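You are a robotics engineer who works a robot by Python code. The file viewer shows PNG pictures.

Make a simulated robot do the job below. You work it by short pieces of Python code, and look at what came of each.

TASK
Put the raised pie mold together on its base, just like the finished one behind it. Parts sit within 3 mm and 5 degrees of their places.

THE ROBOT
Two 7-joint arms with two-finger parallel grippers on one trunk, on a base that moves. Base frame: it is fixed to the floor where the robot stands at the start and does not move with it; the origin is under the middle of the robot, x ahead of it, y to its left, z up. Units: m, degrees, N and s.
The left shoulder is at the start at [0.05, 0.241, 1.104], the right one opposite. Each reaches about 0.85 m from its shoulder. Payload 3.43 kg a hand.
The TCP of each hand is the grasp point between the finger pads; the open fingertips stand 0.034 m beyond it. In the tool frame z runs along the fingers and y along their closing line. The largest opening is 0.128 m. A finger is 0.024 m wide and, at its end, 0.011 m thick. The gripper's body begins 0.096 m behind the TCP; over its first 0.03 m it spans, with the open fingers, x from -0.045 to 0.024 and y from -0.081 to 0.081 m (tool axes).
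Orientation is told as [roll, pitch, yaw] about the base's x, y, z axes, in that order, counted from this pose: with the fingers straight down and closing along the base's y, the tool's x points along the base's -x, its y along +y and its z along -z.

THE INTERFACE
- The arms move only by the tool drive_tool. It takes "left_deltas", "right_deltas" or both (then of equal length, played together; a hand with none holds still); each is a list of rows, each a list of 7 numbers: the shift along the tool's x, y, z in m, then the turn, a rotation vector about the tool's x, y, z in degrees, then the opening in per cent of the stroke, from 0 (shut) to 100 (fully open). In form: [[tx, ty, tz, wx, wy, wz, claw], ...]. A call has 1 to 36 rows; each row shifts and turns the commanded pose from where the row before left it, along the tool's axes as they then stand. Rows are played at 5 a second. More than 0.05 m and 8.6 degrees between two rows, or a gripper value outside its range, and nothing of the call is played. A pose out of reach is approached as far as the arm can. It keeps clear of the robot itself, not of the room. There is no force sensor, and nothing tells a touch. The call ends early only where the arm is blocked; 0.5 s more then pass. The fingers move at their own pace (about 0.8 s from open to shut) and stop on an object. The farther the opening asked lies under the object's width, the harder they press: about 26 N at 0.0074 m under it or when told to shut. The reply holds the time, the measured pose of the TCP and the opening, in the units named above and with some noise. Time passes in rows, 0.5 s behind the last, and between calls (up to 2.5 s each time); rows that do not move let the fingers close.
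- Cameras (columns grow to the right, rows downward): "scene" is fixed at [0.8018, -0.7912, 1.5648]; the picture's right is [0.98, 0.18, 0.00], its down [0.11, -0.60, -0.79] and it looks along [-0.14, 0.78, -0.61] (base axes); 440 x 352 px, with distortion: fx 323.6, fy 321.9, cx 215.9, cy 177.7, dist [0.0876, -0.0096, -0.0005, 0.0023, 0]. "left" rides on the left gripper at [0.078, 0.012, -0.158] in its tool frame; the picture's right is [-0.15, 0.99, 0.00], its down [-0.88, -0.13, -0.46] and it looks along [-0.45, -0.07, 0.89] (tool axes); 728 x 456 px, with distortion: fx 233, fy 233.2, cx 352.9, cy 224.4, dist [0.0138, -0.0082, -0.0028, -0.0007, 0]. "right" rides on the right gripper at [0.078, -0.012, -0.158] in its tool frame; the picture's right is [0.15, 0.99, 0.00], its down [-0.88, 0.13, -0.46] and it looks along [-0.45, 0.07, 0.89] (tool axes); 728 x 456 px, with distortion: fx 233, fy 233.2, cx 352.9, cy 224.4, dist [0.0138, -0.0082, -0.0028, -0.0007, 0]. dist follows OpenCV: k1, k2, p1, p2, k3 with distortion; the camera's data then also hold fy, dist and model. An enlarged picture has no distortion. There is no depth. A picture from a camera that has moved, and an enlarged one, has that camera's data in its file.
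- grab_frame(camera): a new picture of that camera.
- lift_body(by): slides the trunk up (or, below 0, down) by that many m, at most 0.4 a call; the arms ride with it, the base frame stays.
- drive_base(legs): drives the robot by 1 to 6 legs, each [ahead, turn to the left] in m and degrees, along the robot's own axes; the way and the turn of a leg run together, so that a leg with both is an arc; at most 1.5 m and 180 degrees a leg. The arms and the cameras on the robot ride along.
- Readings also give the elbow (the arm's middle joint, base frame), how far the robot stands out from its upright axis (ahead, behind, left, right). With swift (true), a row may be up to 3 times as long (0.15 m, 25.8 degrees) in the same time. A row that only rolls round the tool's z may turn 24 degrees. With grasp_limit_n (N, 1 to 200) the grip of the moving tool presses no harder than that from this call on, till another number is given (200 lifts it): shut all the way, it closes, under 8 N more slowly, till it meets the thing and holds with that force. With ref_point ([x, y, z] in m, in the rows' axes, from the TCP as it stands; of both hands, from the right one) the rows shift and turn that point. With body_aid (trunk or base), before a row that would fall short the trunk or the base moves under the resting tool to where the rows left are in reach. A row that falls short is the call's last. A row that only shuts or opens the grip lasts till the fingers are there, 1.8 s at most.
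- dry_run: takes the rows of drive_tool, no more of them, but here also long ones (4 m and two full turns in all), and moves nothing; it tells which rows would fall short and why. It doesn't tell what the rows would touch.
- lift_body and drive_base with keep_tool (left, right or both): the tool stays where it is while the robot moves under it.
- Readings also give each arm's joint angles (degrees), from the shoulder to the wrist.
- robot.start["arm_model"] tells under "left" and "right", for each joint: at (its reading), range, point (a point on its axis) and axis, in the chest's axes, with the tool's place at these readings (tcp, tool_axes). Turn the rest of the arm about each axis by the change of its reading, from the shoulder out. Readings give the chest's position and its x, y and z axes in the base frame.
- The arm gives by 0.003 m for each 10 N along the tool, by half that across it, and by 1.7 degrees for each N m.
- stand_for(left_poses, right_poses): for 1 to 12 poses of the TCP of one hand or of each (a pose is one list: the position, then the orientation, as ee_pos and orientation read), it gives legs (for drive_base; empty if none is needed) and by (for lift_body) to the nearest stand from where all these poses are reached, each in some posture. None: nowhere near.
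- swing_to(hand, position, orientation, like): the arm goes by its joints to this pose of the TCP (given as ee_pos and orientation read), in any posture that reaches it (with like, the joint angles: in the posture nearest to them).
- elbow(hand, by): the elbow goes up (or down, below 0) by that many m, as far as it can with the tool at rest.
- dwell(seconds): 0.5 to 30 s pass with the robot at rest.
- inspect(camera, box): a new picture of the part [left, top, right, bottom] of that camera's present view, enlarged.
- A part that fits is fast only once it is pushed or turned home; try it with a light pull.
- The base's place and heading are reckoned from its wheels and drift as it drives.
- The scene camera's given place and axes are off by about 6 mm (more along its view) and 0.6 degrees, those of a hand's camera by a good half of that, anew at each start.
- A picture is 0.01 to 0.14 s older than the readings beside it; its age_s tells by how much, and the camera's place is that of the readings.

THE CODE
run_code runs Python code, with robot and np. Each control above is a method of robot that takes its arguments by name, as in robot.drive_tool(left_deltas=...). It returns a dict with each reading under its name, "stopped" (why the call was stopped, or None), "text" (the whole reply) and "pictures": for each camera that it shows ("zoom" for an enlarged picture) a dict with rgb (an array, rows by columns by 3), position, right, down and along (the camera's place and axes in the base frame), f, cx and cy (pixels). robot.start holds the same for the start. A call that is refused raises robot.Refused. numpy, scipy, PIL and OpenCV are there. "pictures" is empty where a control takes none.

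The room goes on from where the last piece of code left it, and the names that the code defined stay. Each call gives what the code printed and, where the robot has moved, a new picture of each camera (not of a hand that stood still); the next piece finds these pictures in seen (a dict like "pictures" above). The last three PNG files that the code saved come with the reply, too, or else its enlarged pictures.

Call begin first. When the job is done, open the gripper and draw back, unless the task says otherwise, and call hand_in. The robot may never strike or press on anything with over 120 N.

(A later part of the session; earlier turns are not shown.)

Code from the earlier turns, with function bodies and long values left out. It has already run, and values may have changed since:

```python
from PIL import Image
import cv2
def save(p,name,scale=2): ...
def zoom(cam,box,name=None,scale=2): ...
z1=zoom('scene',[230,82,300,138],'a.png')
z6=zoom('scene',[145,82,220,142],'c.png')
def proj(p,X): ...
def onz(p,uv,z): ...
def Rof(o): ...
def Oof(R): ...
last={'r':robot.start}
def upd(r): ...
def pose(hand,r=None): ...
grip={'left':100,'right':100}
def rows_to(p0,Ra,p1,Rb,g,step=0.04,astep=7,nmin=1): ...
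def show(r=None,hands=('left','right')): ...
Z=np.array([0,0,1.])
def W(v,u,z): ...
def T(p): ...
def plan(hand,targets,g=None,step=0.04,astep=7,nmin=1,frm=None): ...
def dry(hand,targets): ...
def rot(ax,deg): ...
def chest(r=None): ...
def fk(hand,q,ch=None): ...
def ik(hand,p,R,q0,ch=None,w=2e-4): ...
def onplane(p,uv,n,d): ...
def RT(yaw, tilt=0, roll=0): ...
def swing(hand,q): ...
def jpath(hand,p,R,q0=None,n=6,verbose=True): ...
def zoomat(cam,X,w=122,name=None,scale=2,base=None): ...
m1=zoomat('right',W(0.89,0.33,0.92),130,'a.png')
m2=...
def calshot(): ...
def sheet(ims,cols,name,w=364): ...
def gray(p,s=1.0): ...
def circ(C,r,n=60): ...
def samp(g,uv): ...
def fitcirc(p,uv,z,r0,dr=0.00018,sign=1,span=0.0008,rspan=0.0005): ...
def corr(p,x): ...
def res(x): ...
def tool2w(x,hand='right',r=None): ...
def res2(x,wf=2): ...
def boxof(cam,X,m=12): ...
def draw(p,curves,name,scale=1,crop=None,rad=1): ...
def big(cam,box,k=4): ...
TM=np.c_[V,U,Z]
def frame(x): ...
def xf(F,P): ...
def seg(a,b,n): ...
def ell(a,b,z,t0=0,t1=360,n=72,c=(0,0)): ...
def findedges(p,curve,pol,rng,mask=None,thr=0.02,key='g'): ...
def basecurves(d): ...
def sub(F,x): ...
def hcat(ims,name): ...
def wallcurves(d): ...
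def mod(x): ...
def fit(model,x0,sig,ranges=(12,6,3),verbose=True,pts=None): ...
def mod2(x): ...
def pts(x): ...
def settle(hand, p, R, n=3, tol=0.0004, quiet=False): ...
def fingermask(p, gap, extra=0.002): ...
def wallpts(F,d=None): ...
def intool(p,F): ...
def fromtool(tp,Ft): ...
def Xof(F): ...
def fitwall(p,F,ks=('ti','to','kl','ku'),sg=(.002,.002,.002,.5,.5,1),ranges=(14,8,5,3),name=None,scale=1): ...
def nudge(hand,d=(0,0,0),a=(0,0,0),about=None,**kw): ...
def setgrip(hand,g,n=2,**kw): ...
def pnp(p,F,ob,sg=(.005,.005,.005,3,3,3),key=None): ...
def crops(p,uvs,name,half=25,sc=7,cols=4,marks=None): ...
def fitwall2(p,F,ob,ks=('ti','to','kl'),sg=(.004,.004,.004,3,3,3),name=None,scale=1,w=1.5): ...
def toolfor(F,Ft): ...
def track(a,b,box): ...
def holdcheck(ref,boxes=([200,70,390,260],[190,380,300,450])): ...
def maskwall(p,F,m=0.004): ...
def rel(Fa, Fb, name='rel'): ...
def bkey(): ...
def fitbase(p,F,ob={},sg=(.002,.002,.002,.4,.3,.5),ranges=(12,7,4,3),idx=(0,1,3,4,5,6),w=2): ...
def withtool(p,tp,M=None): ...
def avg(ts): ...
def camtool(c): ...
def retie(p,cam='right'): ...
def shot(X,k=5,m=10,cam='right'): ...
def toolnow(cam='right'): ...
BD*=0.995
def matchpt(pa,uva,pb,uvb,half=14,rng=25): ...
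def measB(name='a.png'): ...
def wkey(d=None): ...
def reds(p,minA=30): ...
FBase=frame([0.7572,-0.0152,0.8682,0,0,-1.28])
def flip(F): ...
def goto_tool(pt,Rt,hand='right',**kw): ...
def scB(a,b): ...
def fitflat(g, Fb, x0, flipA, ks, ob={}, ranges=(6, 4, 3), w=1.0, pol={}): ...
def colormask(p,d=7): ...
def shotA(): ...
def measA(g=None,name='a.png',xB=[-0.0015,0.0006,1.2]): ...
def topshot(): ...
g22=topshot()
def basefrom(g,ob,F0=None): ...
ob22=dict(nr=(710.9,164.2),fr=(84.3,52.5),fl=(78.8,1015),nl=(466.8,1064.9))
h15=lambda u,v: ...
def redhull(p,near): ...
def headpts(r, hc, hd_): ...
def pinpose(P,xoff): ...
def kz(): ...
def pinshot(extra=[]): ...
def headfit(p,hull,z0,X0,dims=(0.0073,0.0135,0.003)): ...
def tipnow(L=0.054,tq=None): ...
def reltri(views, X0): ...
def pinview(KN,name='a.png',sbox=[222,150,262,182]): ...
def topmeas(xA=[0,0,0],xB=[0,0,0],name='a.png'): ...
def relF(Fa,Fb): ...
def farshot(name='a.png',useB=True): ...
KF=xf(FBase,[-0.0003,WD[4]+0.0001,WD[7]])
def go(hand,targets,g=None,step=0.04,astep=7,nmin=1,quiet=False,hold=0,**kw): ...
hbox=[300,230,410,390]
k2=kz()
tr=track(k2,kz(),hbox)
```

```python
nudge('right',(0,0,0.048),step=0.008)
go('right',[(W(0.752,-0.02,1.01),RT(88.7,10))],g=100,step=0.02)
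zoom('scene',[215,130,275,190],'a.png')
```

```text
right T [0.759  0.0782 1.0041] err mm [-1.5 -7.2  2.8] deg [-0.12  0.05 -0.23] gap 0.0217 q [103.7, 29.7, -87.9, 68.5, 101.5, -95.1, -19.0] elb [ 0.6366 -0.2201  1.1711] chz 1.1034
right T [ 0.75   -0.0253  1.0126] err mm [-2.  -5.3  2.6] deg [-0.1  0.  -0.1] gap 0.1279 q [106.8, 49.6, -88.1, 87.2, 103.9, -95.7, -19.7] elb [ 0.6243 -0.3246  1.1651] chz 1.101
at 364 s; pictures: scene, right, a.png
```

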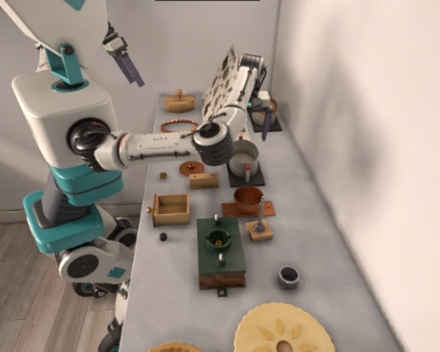

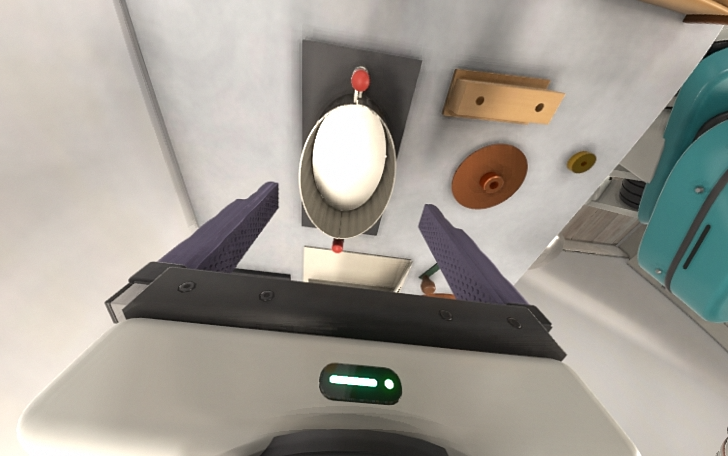

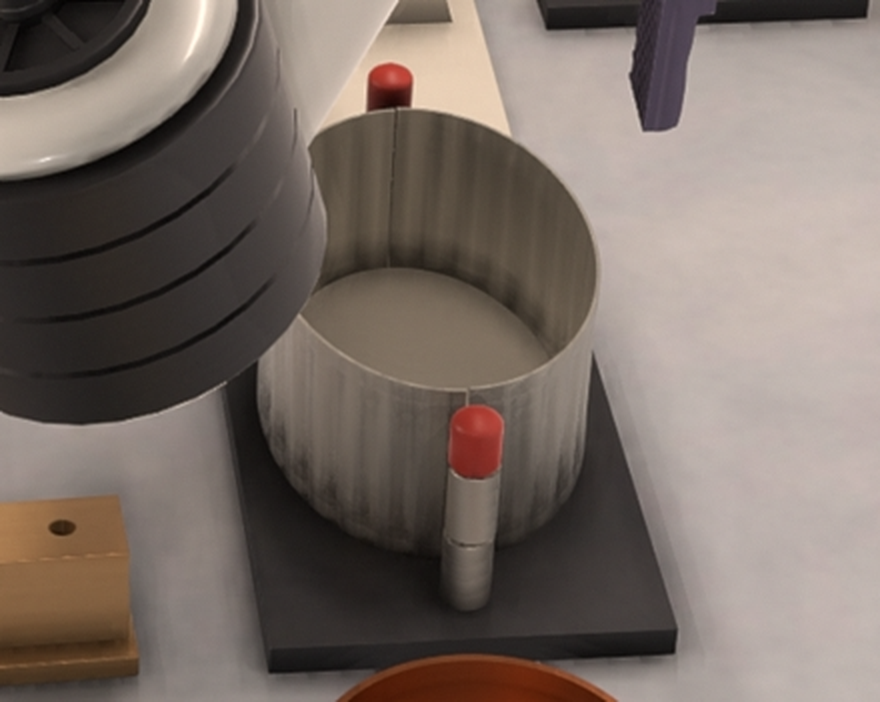

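```python
g,Fb,FA_,FB_=topmeas()
gTop=g
hcat([z1['rgb'],z6['rgb']],'b.png')
hcat([m1['rgb'],m2['rgb']],'c.png')
```

```text
base [ 0.7573 -0.015   0.8672  0.0399 -0.0846 -1.1942] [-0.1  0.2 -0.  -0.1 -0.1 -0.1  0.2  0. ]
med abs px [(63, 0.11), (69, 0.18)]
A [-0.03  0.2  -0.3 ] [0.   0.   0.06] knuckle offsets [ 0.07  0.2  -0.3 ] [-0.13  0.2  -0.3 ]
med abs px [(64, 0.11), (70, 0.24), (30, 0.93)]
B [-0.05 -0.55 -0.32] [ 0.    0.   -0.06] knuckle offsets [-0.15 -0.55 -0.32] [ 0.04 -0.55 -0.32]
at 364 s; pictures: a.png, b.png, c.png
```

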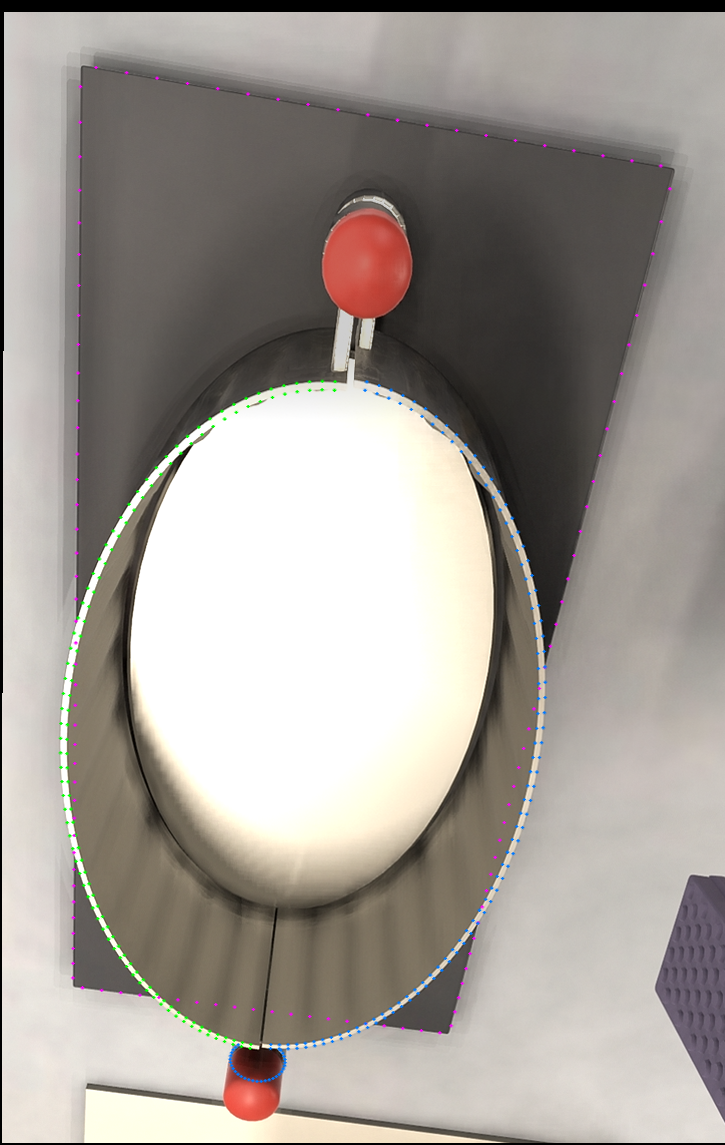

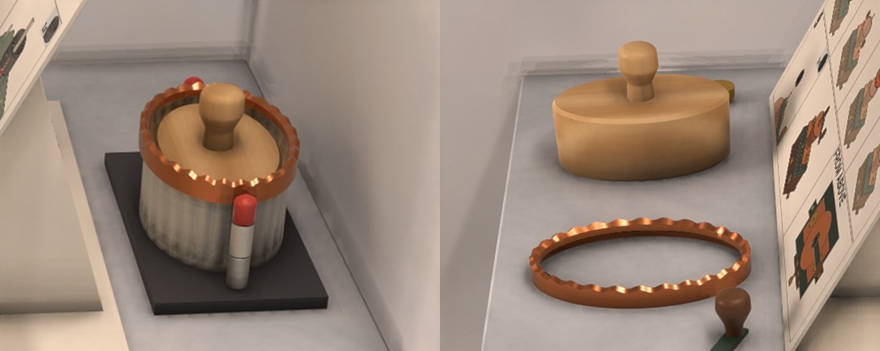

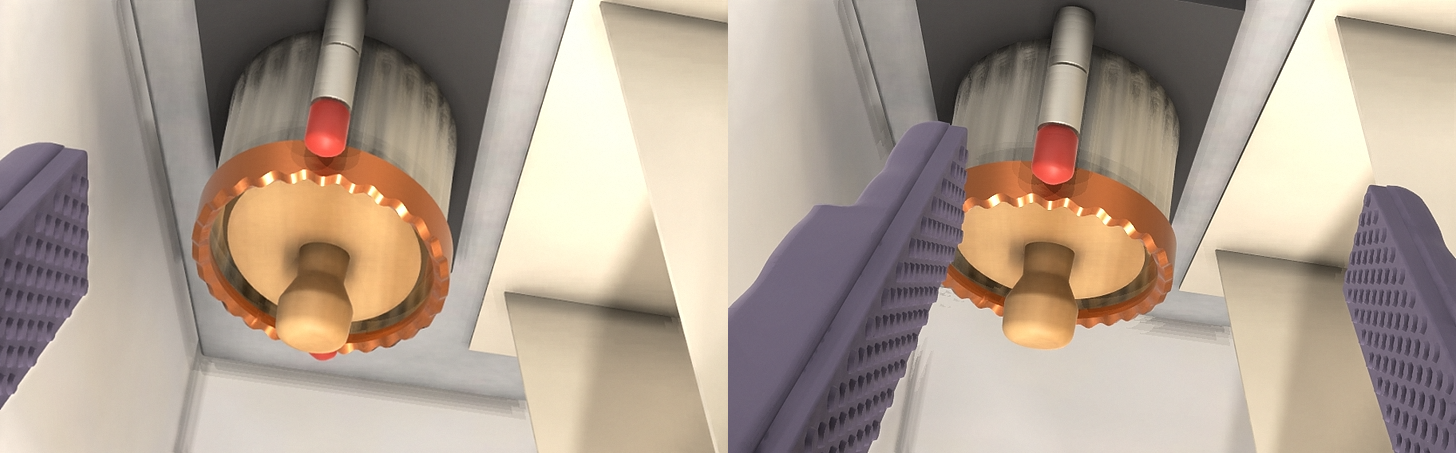

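```python
qr=np.array(last['r']['right_joint angles']); ql=np.array(last['r']['left_joint angles'])
def chat(v,u,hdT,z=1.10):
    return W(v,u,z),TM@rot(Z,hdT)
def tryik(hand,name,p,R,q0,ch=None):
    q,e=ik(hand,p,R,q0,ch); a,b,pts=fk(hand,q,ch)
    print(f'{name:26s}',q.round().astype(int),round(e,3),'elb',T(pts[3]).round(3),'wr',T(pts[5]).round(3)); return q
print(T(chest()[0]))
for nm,ch in [('now',None),('h45',chat(0.174,-0.047,45)),('h60',chat(0.174,-0.047,60))]:
    print(nm)
    tryik('right','rim yaw0',W(0.51,0.29,0.893),RT(0),qr+[0,0,0,0,0,0,60],ch)
    tryik('right','rim yaw0 hi',W(0.51,0.29,1.0),RT(0),qr+[0,0,0,0,0,0,60],ch)
    tryik('right','rim yaw180',W(0.51,0.29,0.893),RT(179),qr+[0,0,0,0,0,0,-100],ch)
    tryik('right','mold',W(0.757,-0.015,0.957),RT(88.7),qr,ch)
    tryik('right','mold hi',W(0.757,-0.015,1.0),RT(88.7),qr,ch)
    for tl in (0,20,35,45):
        tryik('right',f'plug t{tl}',W(0.51,0.485,0.955),RT(90,tl),qr,ch)
        tryik('right',f' place t{tl}',W(0.757,-0.015,0.968),RT(0,tl),qr+[0,0,0,0,0,0,60],ch)
    a,b,pts=fk('left',ql,ch); print('left tcp',T(a),'elb',T(pts[3]),'wr',T(pts[5]))
```

```text
[ 0.1732 -0.0462  1.101 ]
now
rim yaw0                   [ 98 -14 -96  58 100 -87 101] 0.0 elb [ 0.546 -0.008  1.139] wr [0.51  0.29  1.129]
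rim yaw0 hi                [109 -16 -91  51 108 -96  97] 0.0 elb [ 0.526 -0.008  1.196] wr [0.51  0.29  1.236]
rim yaw180                 [ 97 -14 -95  58 100 -88 -78] 0.0 elb [ 0.546 -0.008  1.137] wr [0.51  0.29  1.129]
mold                       [103  42 -93  83  99 -97 -19] 0.0 elb [ 0.635 -0.287  1.155] wr [ 0.757 -0.015  1.193]
mold hi                    [ 107   41  -92   80  101 -101  -20] 0.0 elb [ 0.632 -0.281  1.173] wr [ 0.757 -0.015  1.236]
plug t0                    [ 99 -23 -90  41  96 -71   3] 1.069 elb [0.506 0.023 1.144] wr [0.509 0.322 1.167]
 place t0                  [105  42 -94  82 100 -97  69] 0.0 elb [ 0.634 -0.286  1.163] wr [ 0.757 -0.015  1.204]
plug t20                   [ 97 -23 -90  41  94 -62   4] 0.556 elb [0.507 0.023 1.135] wr [0.509 0.323 1.154]
 place t20                 [105  47 -94 102  82 -93  83] 0.0 elb [ 0.629 -0.31   1.16 ] wr [ 0.676 -0.015  1.19 ]
plug t35                   [ 95 -23 -90  41  92 -54   4] 0.186 elb [0.508 0.024 1.126] wr [0.51  0.324 1.139]
 place t35                 [102  48 -93 114  65 -95  93] 0.0 elb [ 0.63  -0.315  1.147] wr [ 0.622 -0.015  1.161]
plug t45                   [ 93 -21 -90  45  87 -47   7] 0.0 elb [0.518 0.018 1.114] wr [0.51  0.318 1.122]
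 place t45                 [ 99  47 -94 120  52 -98  99] 0.0 elb [ 0.632 -0.313  1.135] wr [ 0.59  -0.015  1.135]
left tcp [0.3567 0.3354 1.0786] elb [0.03   0.4868 1.1547] wr [0.2598 0.3514 1.2932]
h45
rim yaw0                   [ 99  10 -97  81  99 -86 115] 0.0 elb [0.619 0.01  1.145] wr [0.51  0.29  1.129]
rim yaw0 hi                [111   8 -94  75 110 -94 112] 0.0 elb [0.603 0.005 1.208] wr [0.51  0.29  1.236]
rim yaw180                 [ 98  10 -96  81  99 -87 -64] 0.0 elb [0.62  0.01  1.142] wr [0.51  0.29  1.129]
mold                       [ 106   69  -93  100   98 -101  -13] 0.0 elb [ 0.667 -0.296  1.134] wr [ 0.757 -0.015  1.193]
mold hi                    [ 110   67  -90   97  100 -107  -13] 0.0 elb [ 0.668 -0.288  1.146] wr [ 0.757 -0.015  1.236]
plug t0                    [ 99 -23 -90  20  96 -86  -2] 0.509 elb [0.475 0.11  1.145] wr [0.503 0.407 1.182]
 place t0                  [ 107   69  -93   99   98 -102   76] 0.0 elb [ 0.667 -0.294  1.138] wr [ 0.757 -0.015  1.204]
plug t20                   [ 99 -21 -92  23  98 -76  -1] 0.001 elb [0.486 0.106 1.144] wr [0.51  0.404 1.177]
 place t20                 [ 107   72  -91  117   81 -100   87] 0.0 elb [ 0.661 -0.31   1.132] wr [ 0.676 -0.015  1.19 ]
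plug t35                   [ 96  -2 -90  59  84 -60  19] 0.0 elb [0.576 0.057 1.131] wr [0.51  0.35  1.148]
 place t35                 [ 104   73  -92  129   65 -102   96] 0.0 elb [ 0.661 -0.311  1.126] wr [ 0.622 -0.015  1.161]
plug t45                   [ 90   5 -86  72  69 -53  28] 0.0 elb [0.604 0.033 1.101] wr [0.51  0.318 1.122]
 place t45                 [ 100   72  -93  135   53 -104  101] 0.0 elb [ 0.664 -0.306  1.12 ] wr [ 0.59  -0.015  1.135]
left tcp [0.2459 0.3702 1.0777] elb [-0.1098  0.4263  1.1537] wr [0.1483 0.359  1.2923]
h60
rim yaw0                   [100  32 -97  99  98 -87 126] 0.0 elb [0.67  0.036 1.144] wr [0.51  0.29  1.129]
rim yaw0 hi                [113  30 -96  93 110 -94 123] 0.0 elb [0.656 0.029 1.207] wr [0.51  0.29  1.236]
rim yaw180                 [ 99  32 -97  99  97 -87 -53] 0.0 elb [0.671 0.036 1.141] wr [0.51  0.29  1.129]
mold                       [ 106   95  -87  111   96 -108  -12] 0.0 elb [ 0.672 -0.287  1.098] wr [ 0.757 -0.015  1.193]
mold hi                    [ 100   92  -74  108   98 -115  -11] 0.001 elb [ 0.679 -0.275  1.107] wr [ 0.757 -0.015  1.236]
plug t0                    [ 99 -16 -94   8  98 -96  -6] 0.086 elb [0.459 0.179 1.146] wr [0.508 0.472 1.19 ]
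 place t0                  [ 107   95  -86  111   96 -110   77] 0.0 elb [ 0.674 -0.285  1.1  ] wr [ 0.757 -0.015  1.204]
plug t20                   [100  12 -92  62  91 -76  21] 0.0 elb [0.596 0.117 1.151] wr [0.51  0.404 1.177]
 place t20                 [ 107   98  -86  128   80 -107   85] 0.0 elb [ 0.664 -0.3    1.094] wr [ 0.676 -0.015  1.19 ]
plug t35                   [ 94  22 -87  82  75 -65  33] 0.0 elb [0.641 0.08  1.122] wr [0.51  0.35  1.148]
 place t35                 [ 106   99  -89  140   65 -107   92] 0.0 elb [ 0.66  -0.305  1.092] wr [ 0.622 -0.015  1.161]
plug t45                   [ 86  27 -81  91  60 -60  39] 0.0 elb [0.658 0.059 1.085] wr [0.51  0.318 1.122]
 place t45                 [ 103   98  -92  144   55 -108   97] 0.078 elb [ 0.665 -0.298  1.094] wr [ 0.599 -0.008  1.14 ]
left tcp [0.1354 0.3746 1.0777] elb [-0.2227  0.3367  1.1537] wr [0.0441 0.3385 1.2923]
at 364 s; pictures: none, as the robot has not moved
```

```python
r=upd(robot.drive_base(legs=[[0,9]],keep_tool='right'))
print(r['text'])
cmd={k:pose(k) for k in ['left','right']}
print(T(pose('right')[0]),T(pose('left')[0]),T(r['left_elbow']),T(chest()[0]))
```

```text
time: 365.8
left_ee_pos: [0.1949, 0.4206, 1.0777]
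left_orientation: [-15.1, -19.8, 52.7]
left_finger_gap: 0.128
left_joint angles: [-59.1, 104.8, 101.3, 129.3, -65.2, 92.4, -122.0]
left_elbow: [-0.1658, 0.4282, 1.1531]
right_ee_pos: [0.7331, 0.1628, 1.013]
right_orientation: [0.2, -10.1, 103.0]
right_finger_gap: 0.1279
right_joint angles: [107.4, 64.6, -86.3, 96.4, 103.1, -98.8, -16.2]
right_elbow: [0.7029, -0.1578, 1.1485]
trunk travel left (down, up): [-0.273, 0.128]
robot x, y, heading: [0.1795, -0.0, 52.6]
stands out: [0.536, 0.28, 0.6, 0.575]
chest position: [0.1792, -0.001, 1.101]
chest axes: [[0.6078, 0.7941, 0.0001], [-0.7941, 0.6078, 0.0001], [0.0, -0.0001, 1.0]]
[ 0.7504 -0.0286  1.013 ] [0.2953 0.3574 1.0777] [-0.0517  0.4563  1.1531] [ 0.1731 -0.0464  1.101 ]
at 366 s; pictures: scene, left
```

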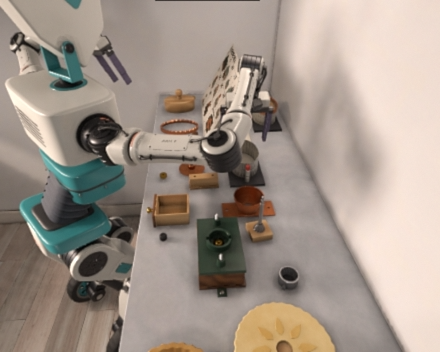

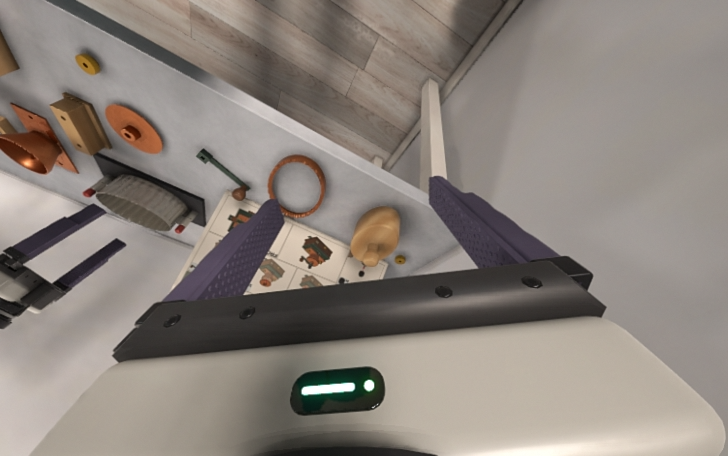

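```python
r=upd(robot.drive_base(legs=[[0,10.5]],keep_tool='right'))
print(r['text'])
cmd={k:pose(k) for k in ['left','right']}
print(T(pose('right')[0]),T(pose('left')[0]),T(r['left_elbow']),T(chest()[0]))
g=topshot(); Kb=bkey(); print(Kb,ob22,BD)
draw(g,[np.concatenate([xf(FBase,c) for c,_ in basecurves(BD)[:4]])],'a.png',1)
```

```text
time: 368.2
left_ee_pos: [0.1196, 0.4176, 1.0783]
left_orientation: [-15.2, -19.8, 63.1]
left_finger_gap: 0.128
left_joint angles: [-58.3, 104.7, 100.5, 129.3, -65.1, 92.2, -122.1]
left_elbow: [-0.2363, 0.3599, 1.1557]
right_ee_pos: [0.7347, 0.1595, 1.013]
right_orientation: [0.1, -10.1, 102.7]
right_finger_gap: 0.1279
right_joint angles: [108.5, 82.1, -83.2, 105.1, 102.4, -103.5, -13.9]
right_elbow: [0.7108, -0.1547, 1.1224]
trunk travel left (down, up): [-0.273, 0.128]
robot x, y, heading: [0.1812, -0.0005, 62.6]
stands out: [0.458, 0.28, 0.6, 0.604]
chest position: [0.1792, -0.0009, 1.101]
chest axes: [[0.458, 0.889, 0.0], [-0.889, 0.458, 0.0], [0.0, 0.0, 1.0]]
[ 0.7511 -0.0322  1.013 ] [0.2217 0.3736 1.0783] [-0.1372  0.4081  1.1557] [ 0.1731 -0.0463  1.101 ]
{'nr': [np.float64(-0.05998811165650342), np.float64(-0.11498870309121012), 0], 'fr': [np.float64(0.05998811165650342), np.float64(-0.11498870309121012), 0], 'fl': [np.float64(0.05998811165650342), np.float64(0.11498870309121012), 0], 'nl': [np.float64(-0.05998811165650342), np.float64(0.11498870309121012), 0], 'hm': [0, np.float64(-0.0950225), 0], 'hp': [0, np.float64(0.0950225), 0]} {'nr': (710.9, 164.2), 'fr': (84.3, 52.5), 'fl': (78.8, 1015), 'nl': (466.8, 1064.9)} [0.115  0.06   0.095  0.0037 0.0735 0.0463 0.0024]
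at 368 s; pictures: scene, right, left, a.png
```

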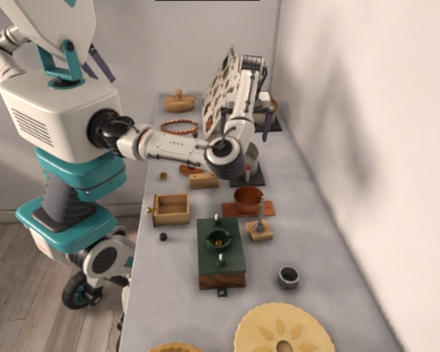

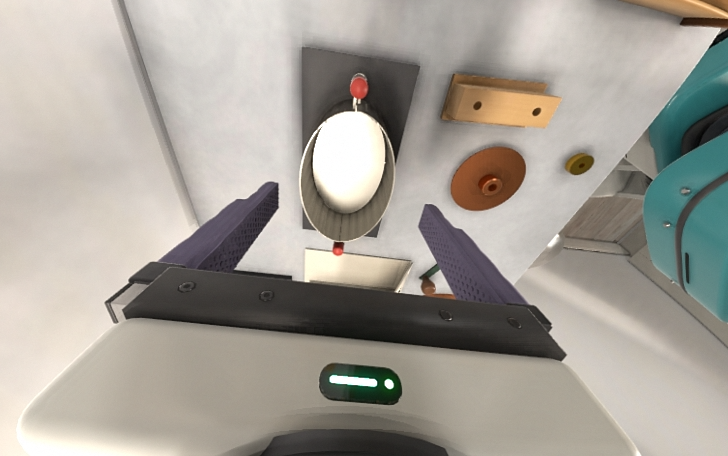

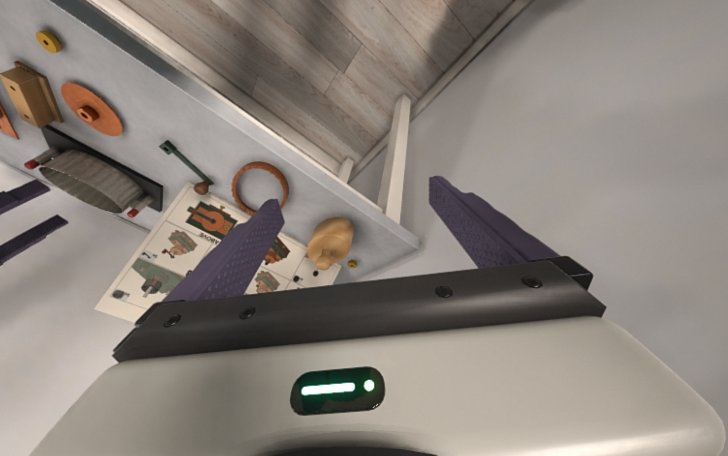

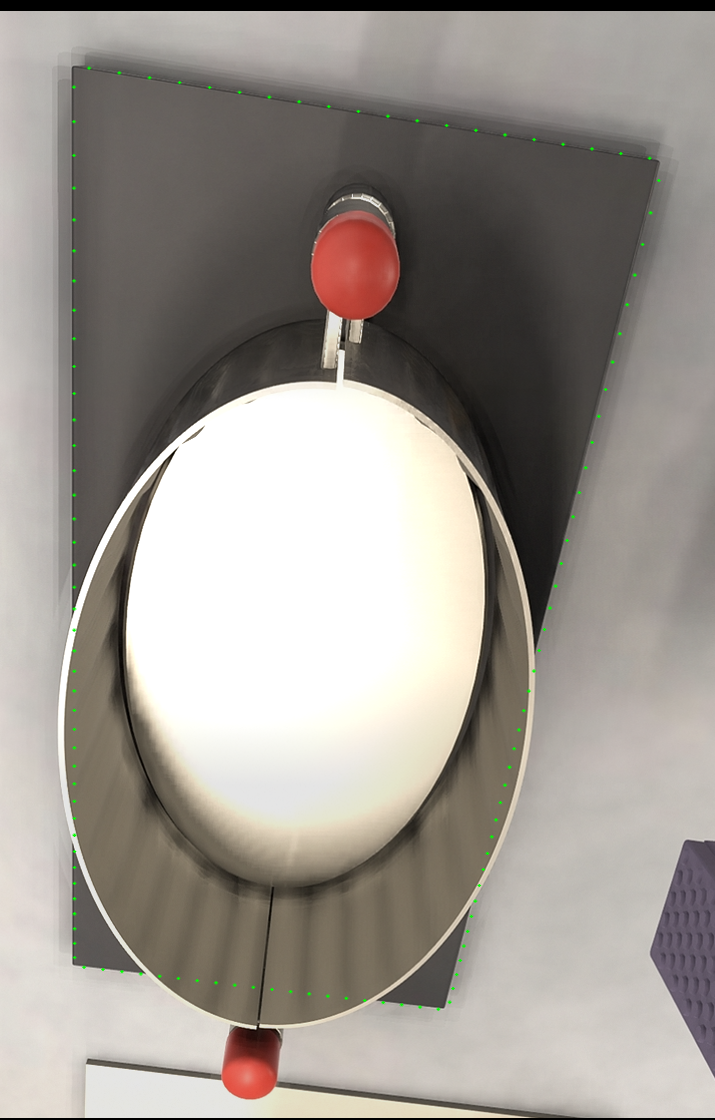

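```python
def basemeas(g):
    Kb=bkey(); ob={}
    for k,uv in ob22.items():
        uv2,sc=matchpt(g22,uv,g,proj(g,xf(FBase,Kb[k])),half=10)
        if sc>0.85: ob[k]=uv2
    return basefrom(g,ob)
Fb=basemeas(g); gB0=g
FBaseOld=FBase; FBase=frame([Xof(Fb)[0],Xof(Fb)[1],0.868,0,0,Xof(Fb)[5]])
tg=[(W(0.56,0.0,1.01),RT(88.7,10)),(W(0.51,0.23,0.99),RT(90,10))]
dry('right',tg)
q=np.array(last['r']['right_joint angles'])
for p,R in tg: q=tryik('right','',p,R,q)
```

```text
base [ 0.7579 -0.0152  0.8675  0.0375 -0.1493 -1.3475] [-0.   0.1 -0.   0.  -0.2 -0.1  0.3  0. ]
every row is in reach
                           [114  76 -80 138 115 -98  25] 0.0 elb [ 0.662 -0.305  1.143] wr [ 0.559 -0.041  1.242]
                           [108  30 -88 106 102 -88  35] 0.0 elb [ 0.666 -0.065  1.185] wr [0.51  0.189 1.222]
at 368 s; pictures: scene
```

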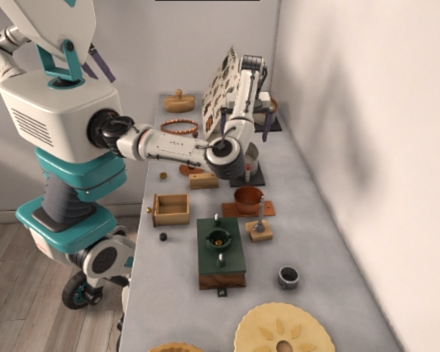

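```python
go('right',[(W(0.57,0.02,1.01),RT(88.7,10)),(W(0.51,0.27,0.99),RT(90,10))],step=0.025)
RC=W(0.51,0.29,0.864)
def boxpts(c,dv,du,dz): return np.array([c+TM@[a*dv,b*du,e*dz] for a in (-1,1) for b in (-1,1) for e in (-1,1)])
r1=shot(boxpts(RC,0.1,0.075,0.008)); save(r1,'a.png',1)
```

```text
right T [0.5079 0.2691 0.9917] err mm [-2.1 -0.9  1.7] deg [ 0.  -0.   0.1] gap 0.1279 q [105.5, 23.7, -87.2, 97.0, 99.9, -88.6, 32.1] elb [ 0.6554 -0.0321  1.1801] chz 1.1029
at 372 s; pictures: scene, right, a.png
```

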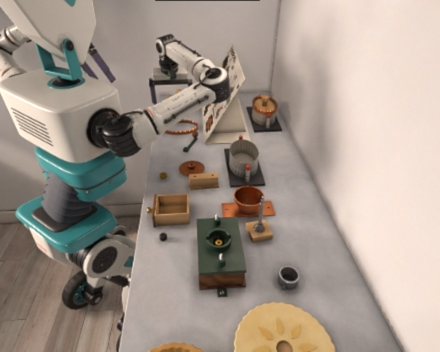

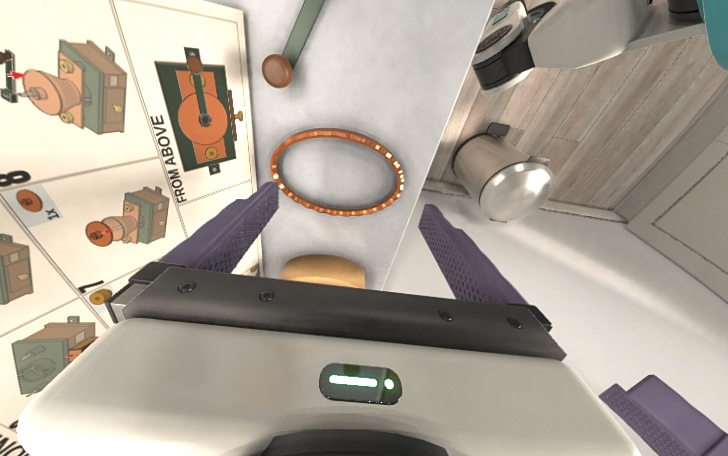

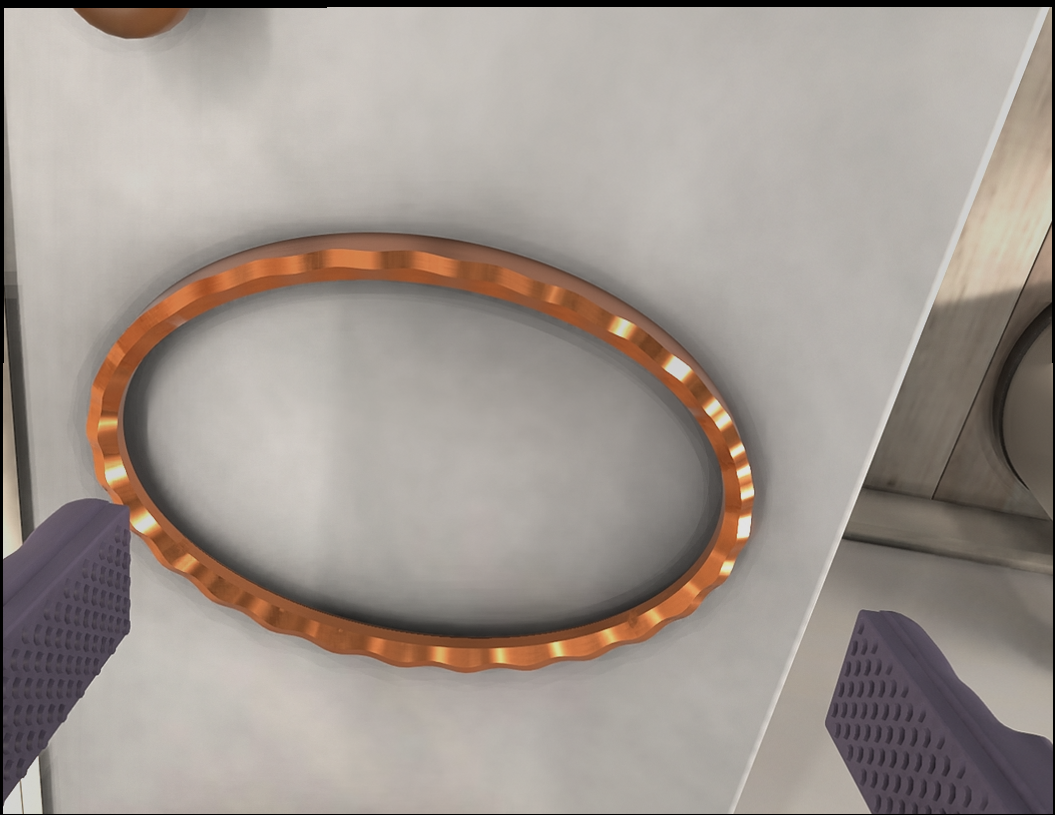

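```python
pts=[(124,420),(150,345),(250,293),(380,280),(550,316),(680,400),(723,490),(690,580),(560,636),(400,630),(250,578),(160,505)]
Pq=np.array([T(onz(r1,np.array(p_,float),0.868)) for p_ in pts])
e=cv2.fitEllipse((Pq[:,:2]*1000).astype(np.float32)); print(e)
go('right',[(W(0.50,0.17,0.97),RT(90,35))],step=0.025)
r2=shot(boxpts(RC,0.1,0.075,0.008),k=6); save(r2,'a.png',1)
PC=W(0.51,0.485,0.91)
print(boxof('right',boxpts(PC,0.08,0.05,0.06)))
```

```text
((524.7755126953125, 293.10040283203125), (93.70133972167969, 151.09091186523438), 86.7972640991211)
right T [0.5015 0.171  0.9718] err mm [1.5 1.  1.8] deg [0.3  0.16 0.02] gap 0.1279 q [101.4, 55.9, -85.7, 140.6, 79.5, -68.4, 47.5] elb [ 0.6931 -0.1959  1.1396] chz 1.1007
[271, 212, 388, 316]
at 374 s; pictures: scene, right, a.png
```

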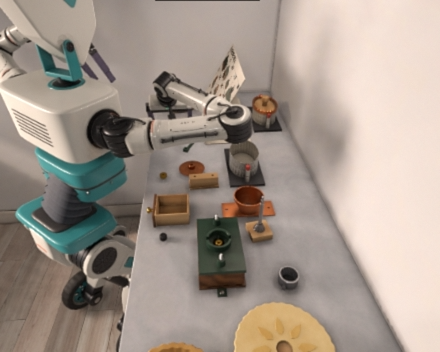

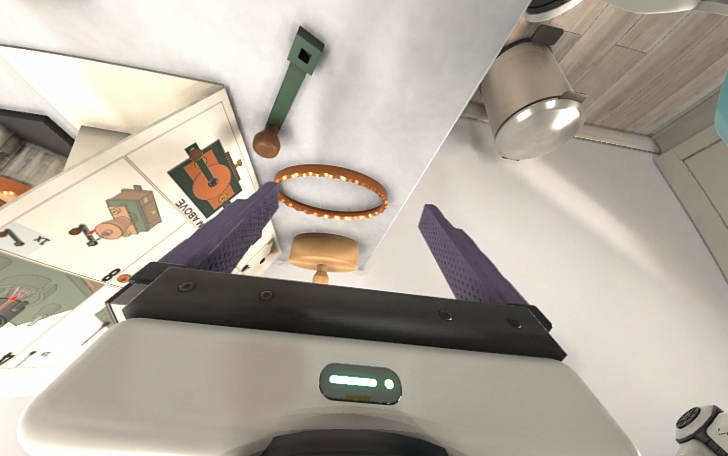

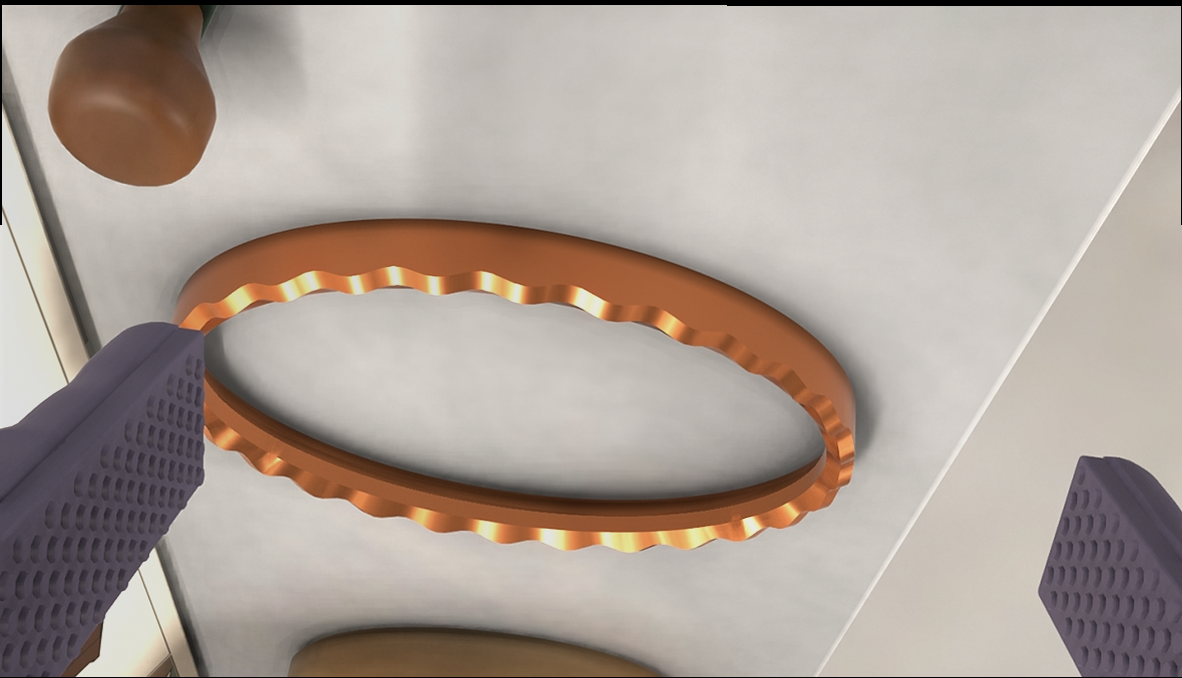

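```python
go('right',[(W(0.515,0.27,0.99),RT(80,10)),(W(0.525,0.293,0.97),RT(-3,0))],step=0.025)
RC=W(0.525,0.293,0.864)
r3=shot(boxpts(RC,0.095,0.07,0.008),k=6); save(r3,'a.png',1)
```

```text
right T [0.5248 0.2929 0.9714] err mm [-0.2 -0.1  1.4] deg [0.11 0.19 0.1 ] gap 0.1279 q [107.4, 14.2, -95.5, 79.4, 106.9, -91.9, 115.6] elb [0.6256 0.0117 1.1915] chz 1.1002
at 378 s; pictures: scene, right, a.png
```

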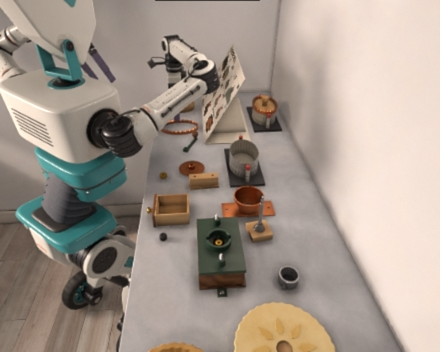

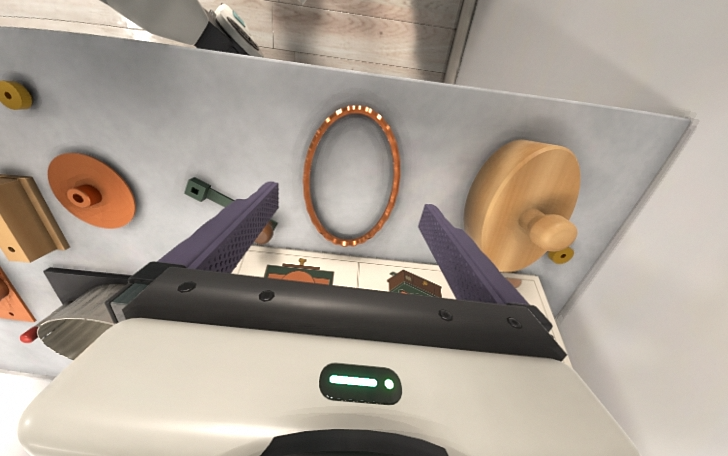

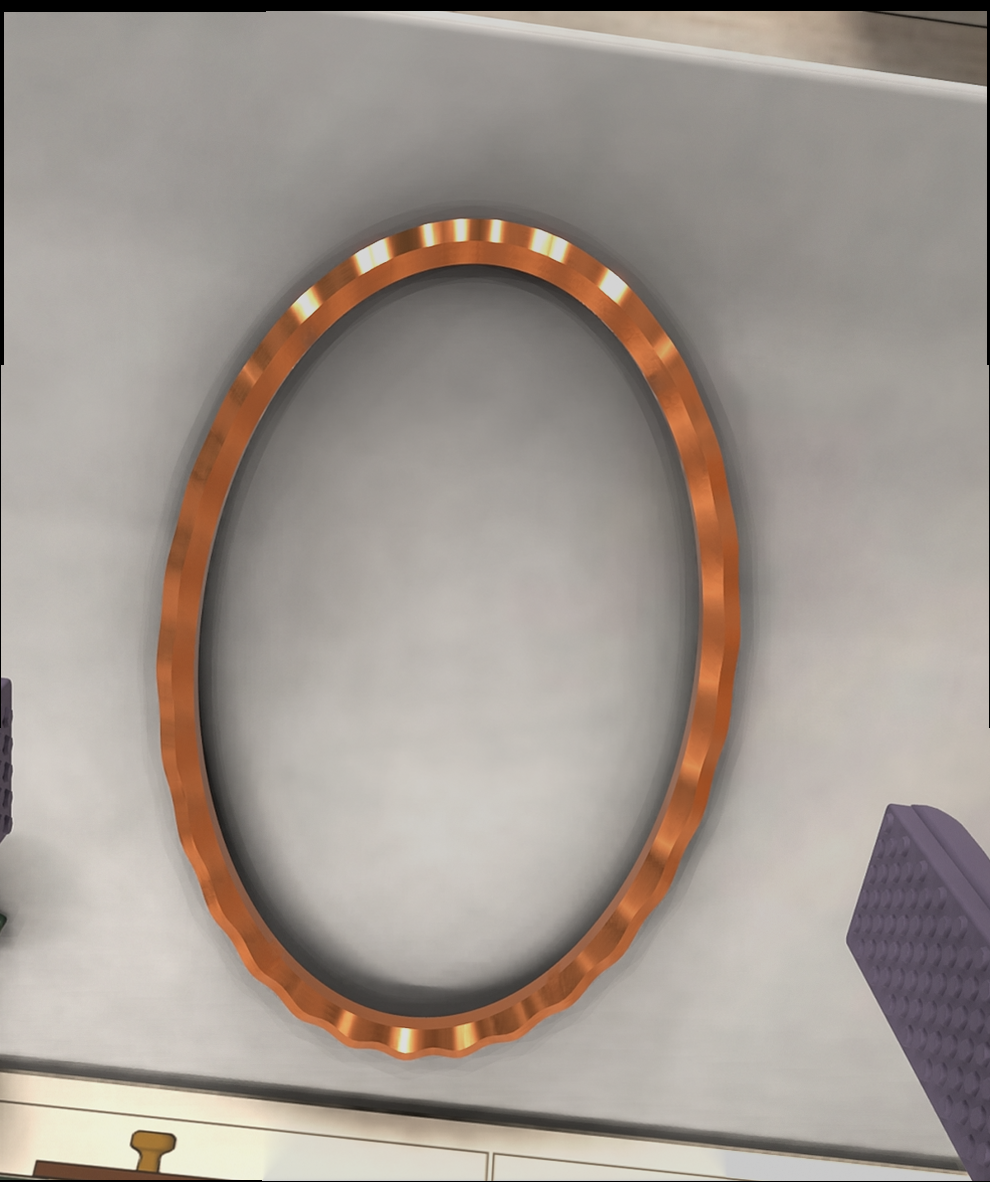

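```python
PC=W(0.53,0.48,0.91)
p1=shot(boxpts(PC,0.085,0.055,0.06),k=5)
def chroma(p):
    im=cv2.GaussianBlur(p['rgb'].astype(np.float32),(0,0),0.9)
    q=dict(p); q['g']=(im[...,0]-im[...,2])/(im[...,0]+im[...,2]+20); return q
def facing(p,F,a,b,z,t):
    t=np.radians(t); P_=xf(F,np.c_[b*np.cos(t),a*np.sin(t),np.full(len(t),z)]); n=np.c_[np.cos(t)/b,np.sin(t)/a,0*t]; n/=np.linalg.norm(n,axis=1,keepdims=True); n=n@F[1].T
    d=p['position']-P_; return (n*d).sum(1)/np.abs(d@F[1][:,2])   # tangent of the viewing angle; >0: outer face is seen
def runs(t,ok,minlen=5):
    if ok.all(): return [t]
    k=np.argmin(ok); t=np.roll(t,-k); ok=np.roll(ok,-k); out=[];cur=[]
    for a,o in zip(t,ok):
        if o: cur.append(a)
        else:
            if len(cur)>=minlen: out.append(np.array(cur))
            cur=[]
    if len(cur)>=minlen: out.append(np.array(cur))
    return out
def ellt(a,b,z,t): t=np.radians(t); return np.c_[b*np.cos(t),a*np.sin(t),np.full(len(t),z)]
TT=np.arange(0,360,3.)
# rim dims: ai,bi,z1,z2,ao,bo,as,bs
RD0=np.array([0.0752,0.0468,0.006,0.009,0.083,0.0555,0.080,0.0525])
def rimspec(p,F,d):
    ai,bi,z1,z2,ao,bo,as_,bs=d; sp=[]
    f=facing(p,F,ai,bi,z1,TT); fo=facing(p,F,ao,bo,0,TT)
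    for t in runs(TT,(f>0.03)&(f<0.5)): sp.append(('it',t,-1))
    for t in runs(TT,(f<-0.03)&(f>-0.55)): sp.append(('ib',t,-1))
    for t in runs(TT,(fo>0.05)): sp.append(('ob',t,1))
    for t in runs(TT,(f<-1.0)): sp.append(('sb',t,-1))
    return sp
def rimcurve(k,t,d):
    ai,bi,z1,z2,ao,bo,as_,bs=d
    return {'it':lambda:ellt(ai,bi,z2,t),'ib':lambda:ellt(ai,bi,z1,t),'ob':lambda:ellt(ao,bo,0,t),'sb':lambda:ellt(as_,bs,0,t)}[k]()
xr=np.array([0.5248,0.2931,0.858,0,0,-93.2])
pics=[chroma(p) for p in (r1,r2,r3)]
specs=[rimspec(p,frame(xr),RD0) for p in pics]
def md(x): return [(p,xf(frame(x[:6]),rimcurve(k,t,x[6:])),pol) for p,sp in zip(pics,specs) for k,t,pol in sp]
x,sd=fit(md,np.r_[xr,RD0],[.003,.003,.002,.2,.2,2]+[.003]*8,ranges=(20,10,5,3))
print(x.round(4),sd.round(4))
ims=[draw(p,[xf(frame(x[:6]),rimcurve(k,t,x[6:])) for k,t,pol in sp],n) for p,sp,n in zip(pics,specs,['a.png','b.png','c.png'])]
xRim=x.copy()
```

```text
med abs px [(45, 0.11), (16, 0.3), (16, 0.38), (39, 0.08), (5, 0.46), (5, 2.42), (51, 0.2), (48, 0.2), (47, 0.23), (40, 0.95)]
[  0.5258   0.2922   0.8597   0.0106   0.0099 -91.0347   0.0746   0.0477   0.0081   0.0134   0.0813   0.0542   0.0792   0.0521] [0.0001 0.0001 0.0002 0.0798 0.1796 0.1129 0.0001 0.0001 0.0003 0.0005 0.0001 0.0001 0.0004 0.0006]
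at 378 s; pictures: a.png, b.png, c.png
```

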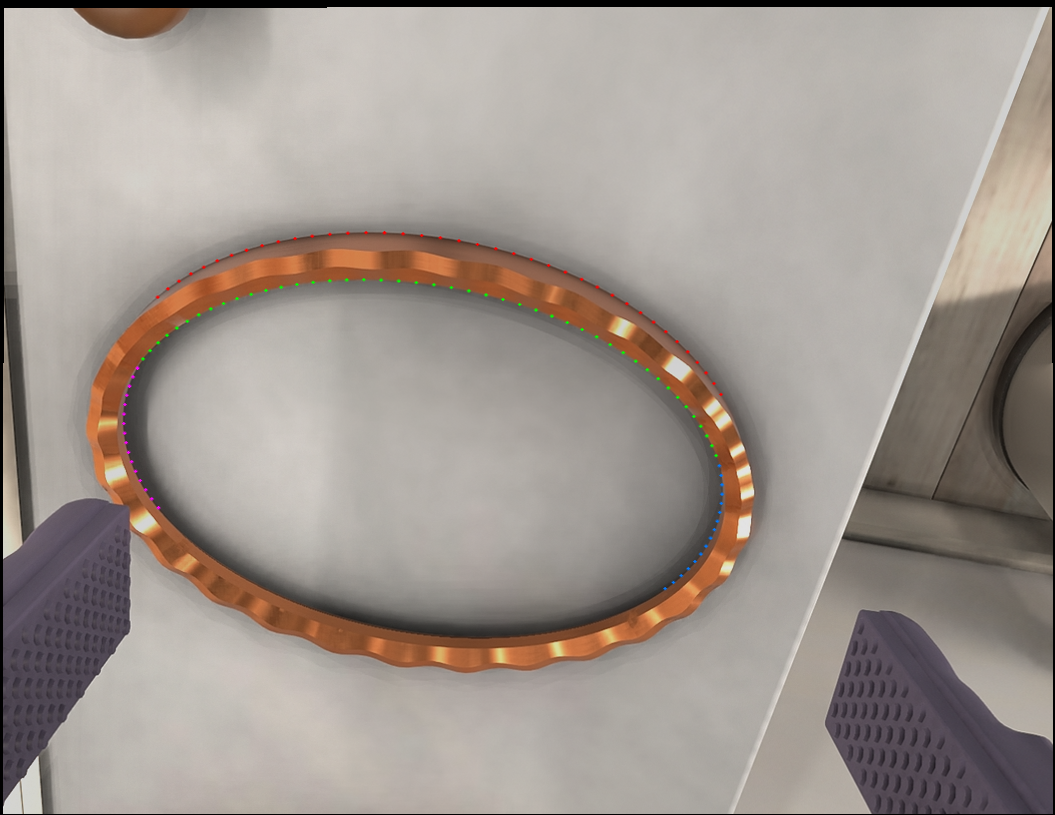

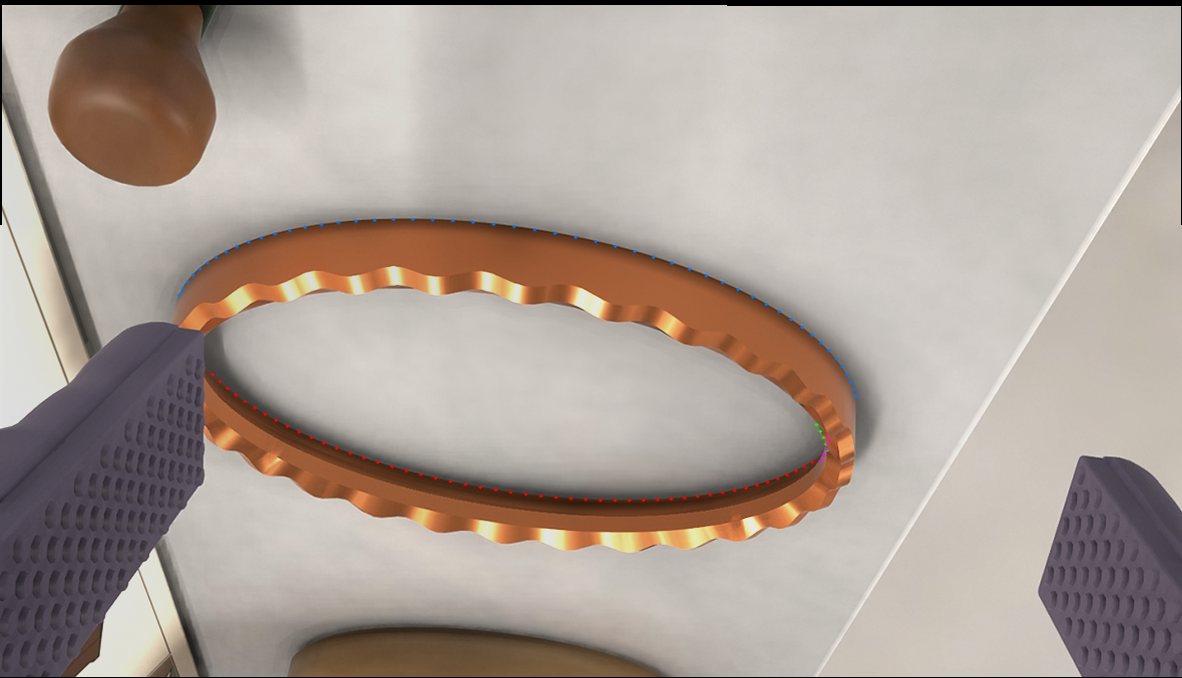

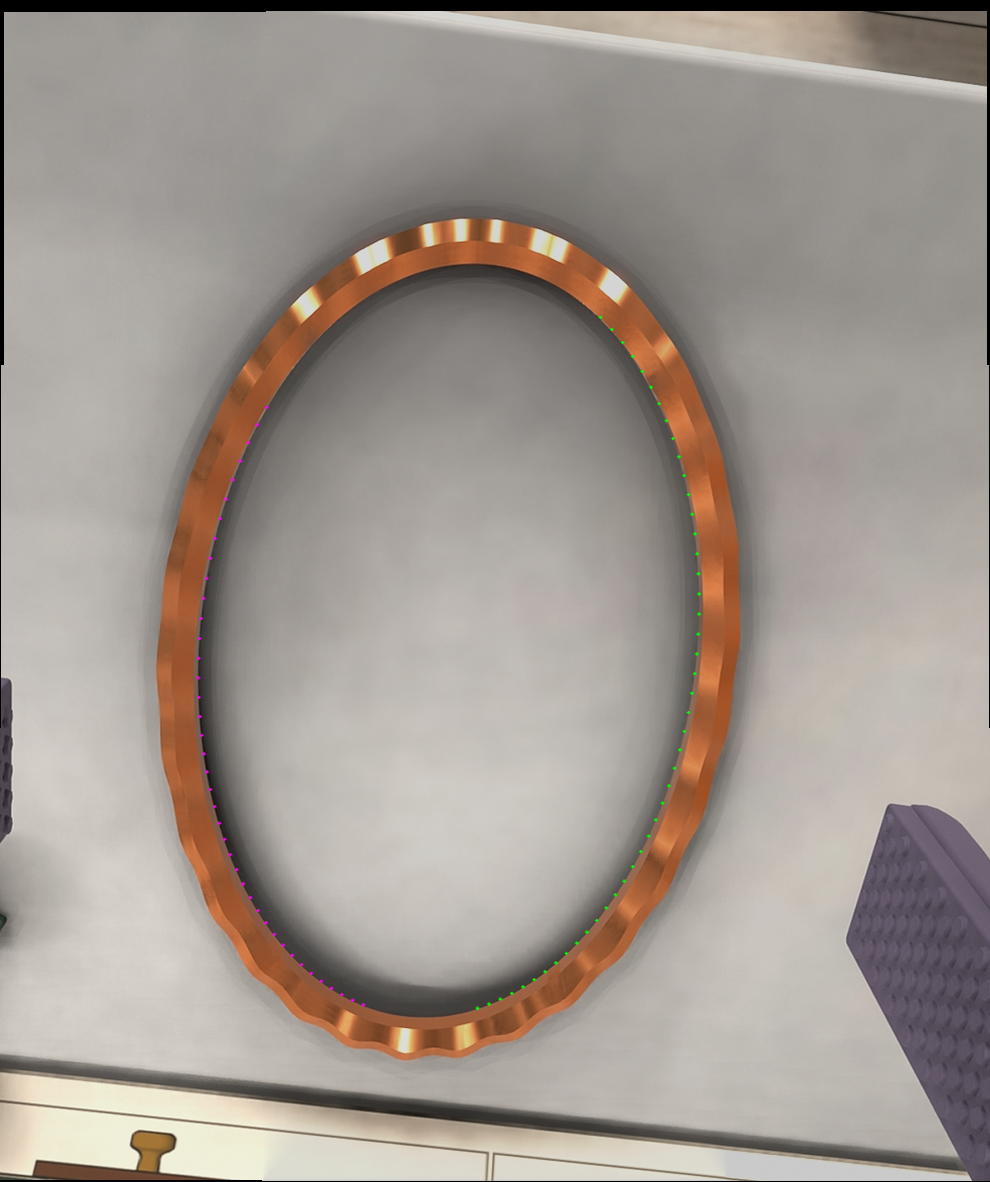

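```python
F=frame(xRim[:6]); ai,bi,z1_,z2_,ao,bo,as_,bs=xRim[6:]
tn=np.arange(-60,61,2.); tf=tn+180
a=draw(r2,[xf(F,ellt(ao,bo,z,tn)) for z in (0,0.005,0.010,0.015)],None,4,[400,200,700,340],rad=2)
b=draw(r2,[xf(F,ellt(ai,bi,z,tf)) for z in (0.005,0.010,0.015)]+[xf(F,ellt(ao,bo,z,tf)) for z in (0.01,0.015)],None,4,[400,460,700,570],rad=2)
Image.fromarray(np.vstack([a,b])).save('a.png')
save(p1,'b.png',1)
```

```text
at 378 s; pictures: a.png, b.png
```

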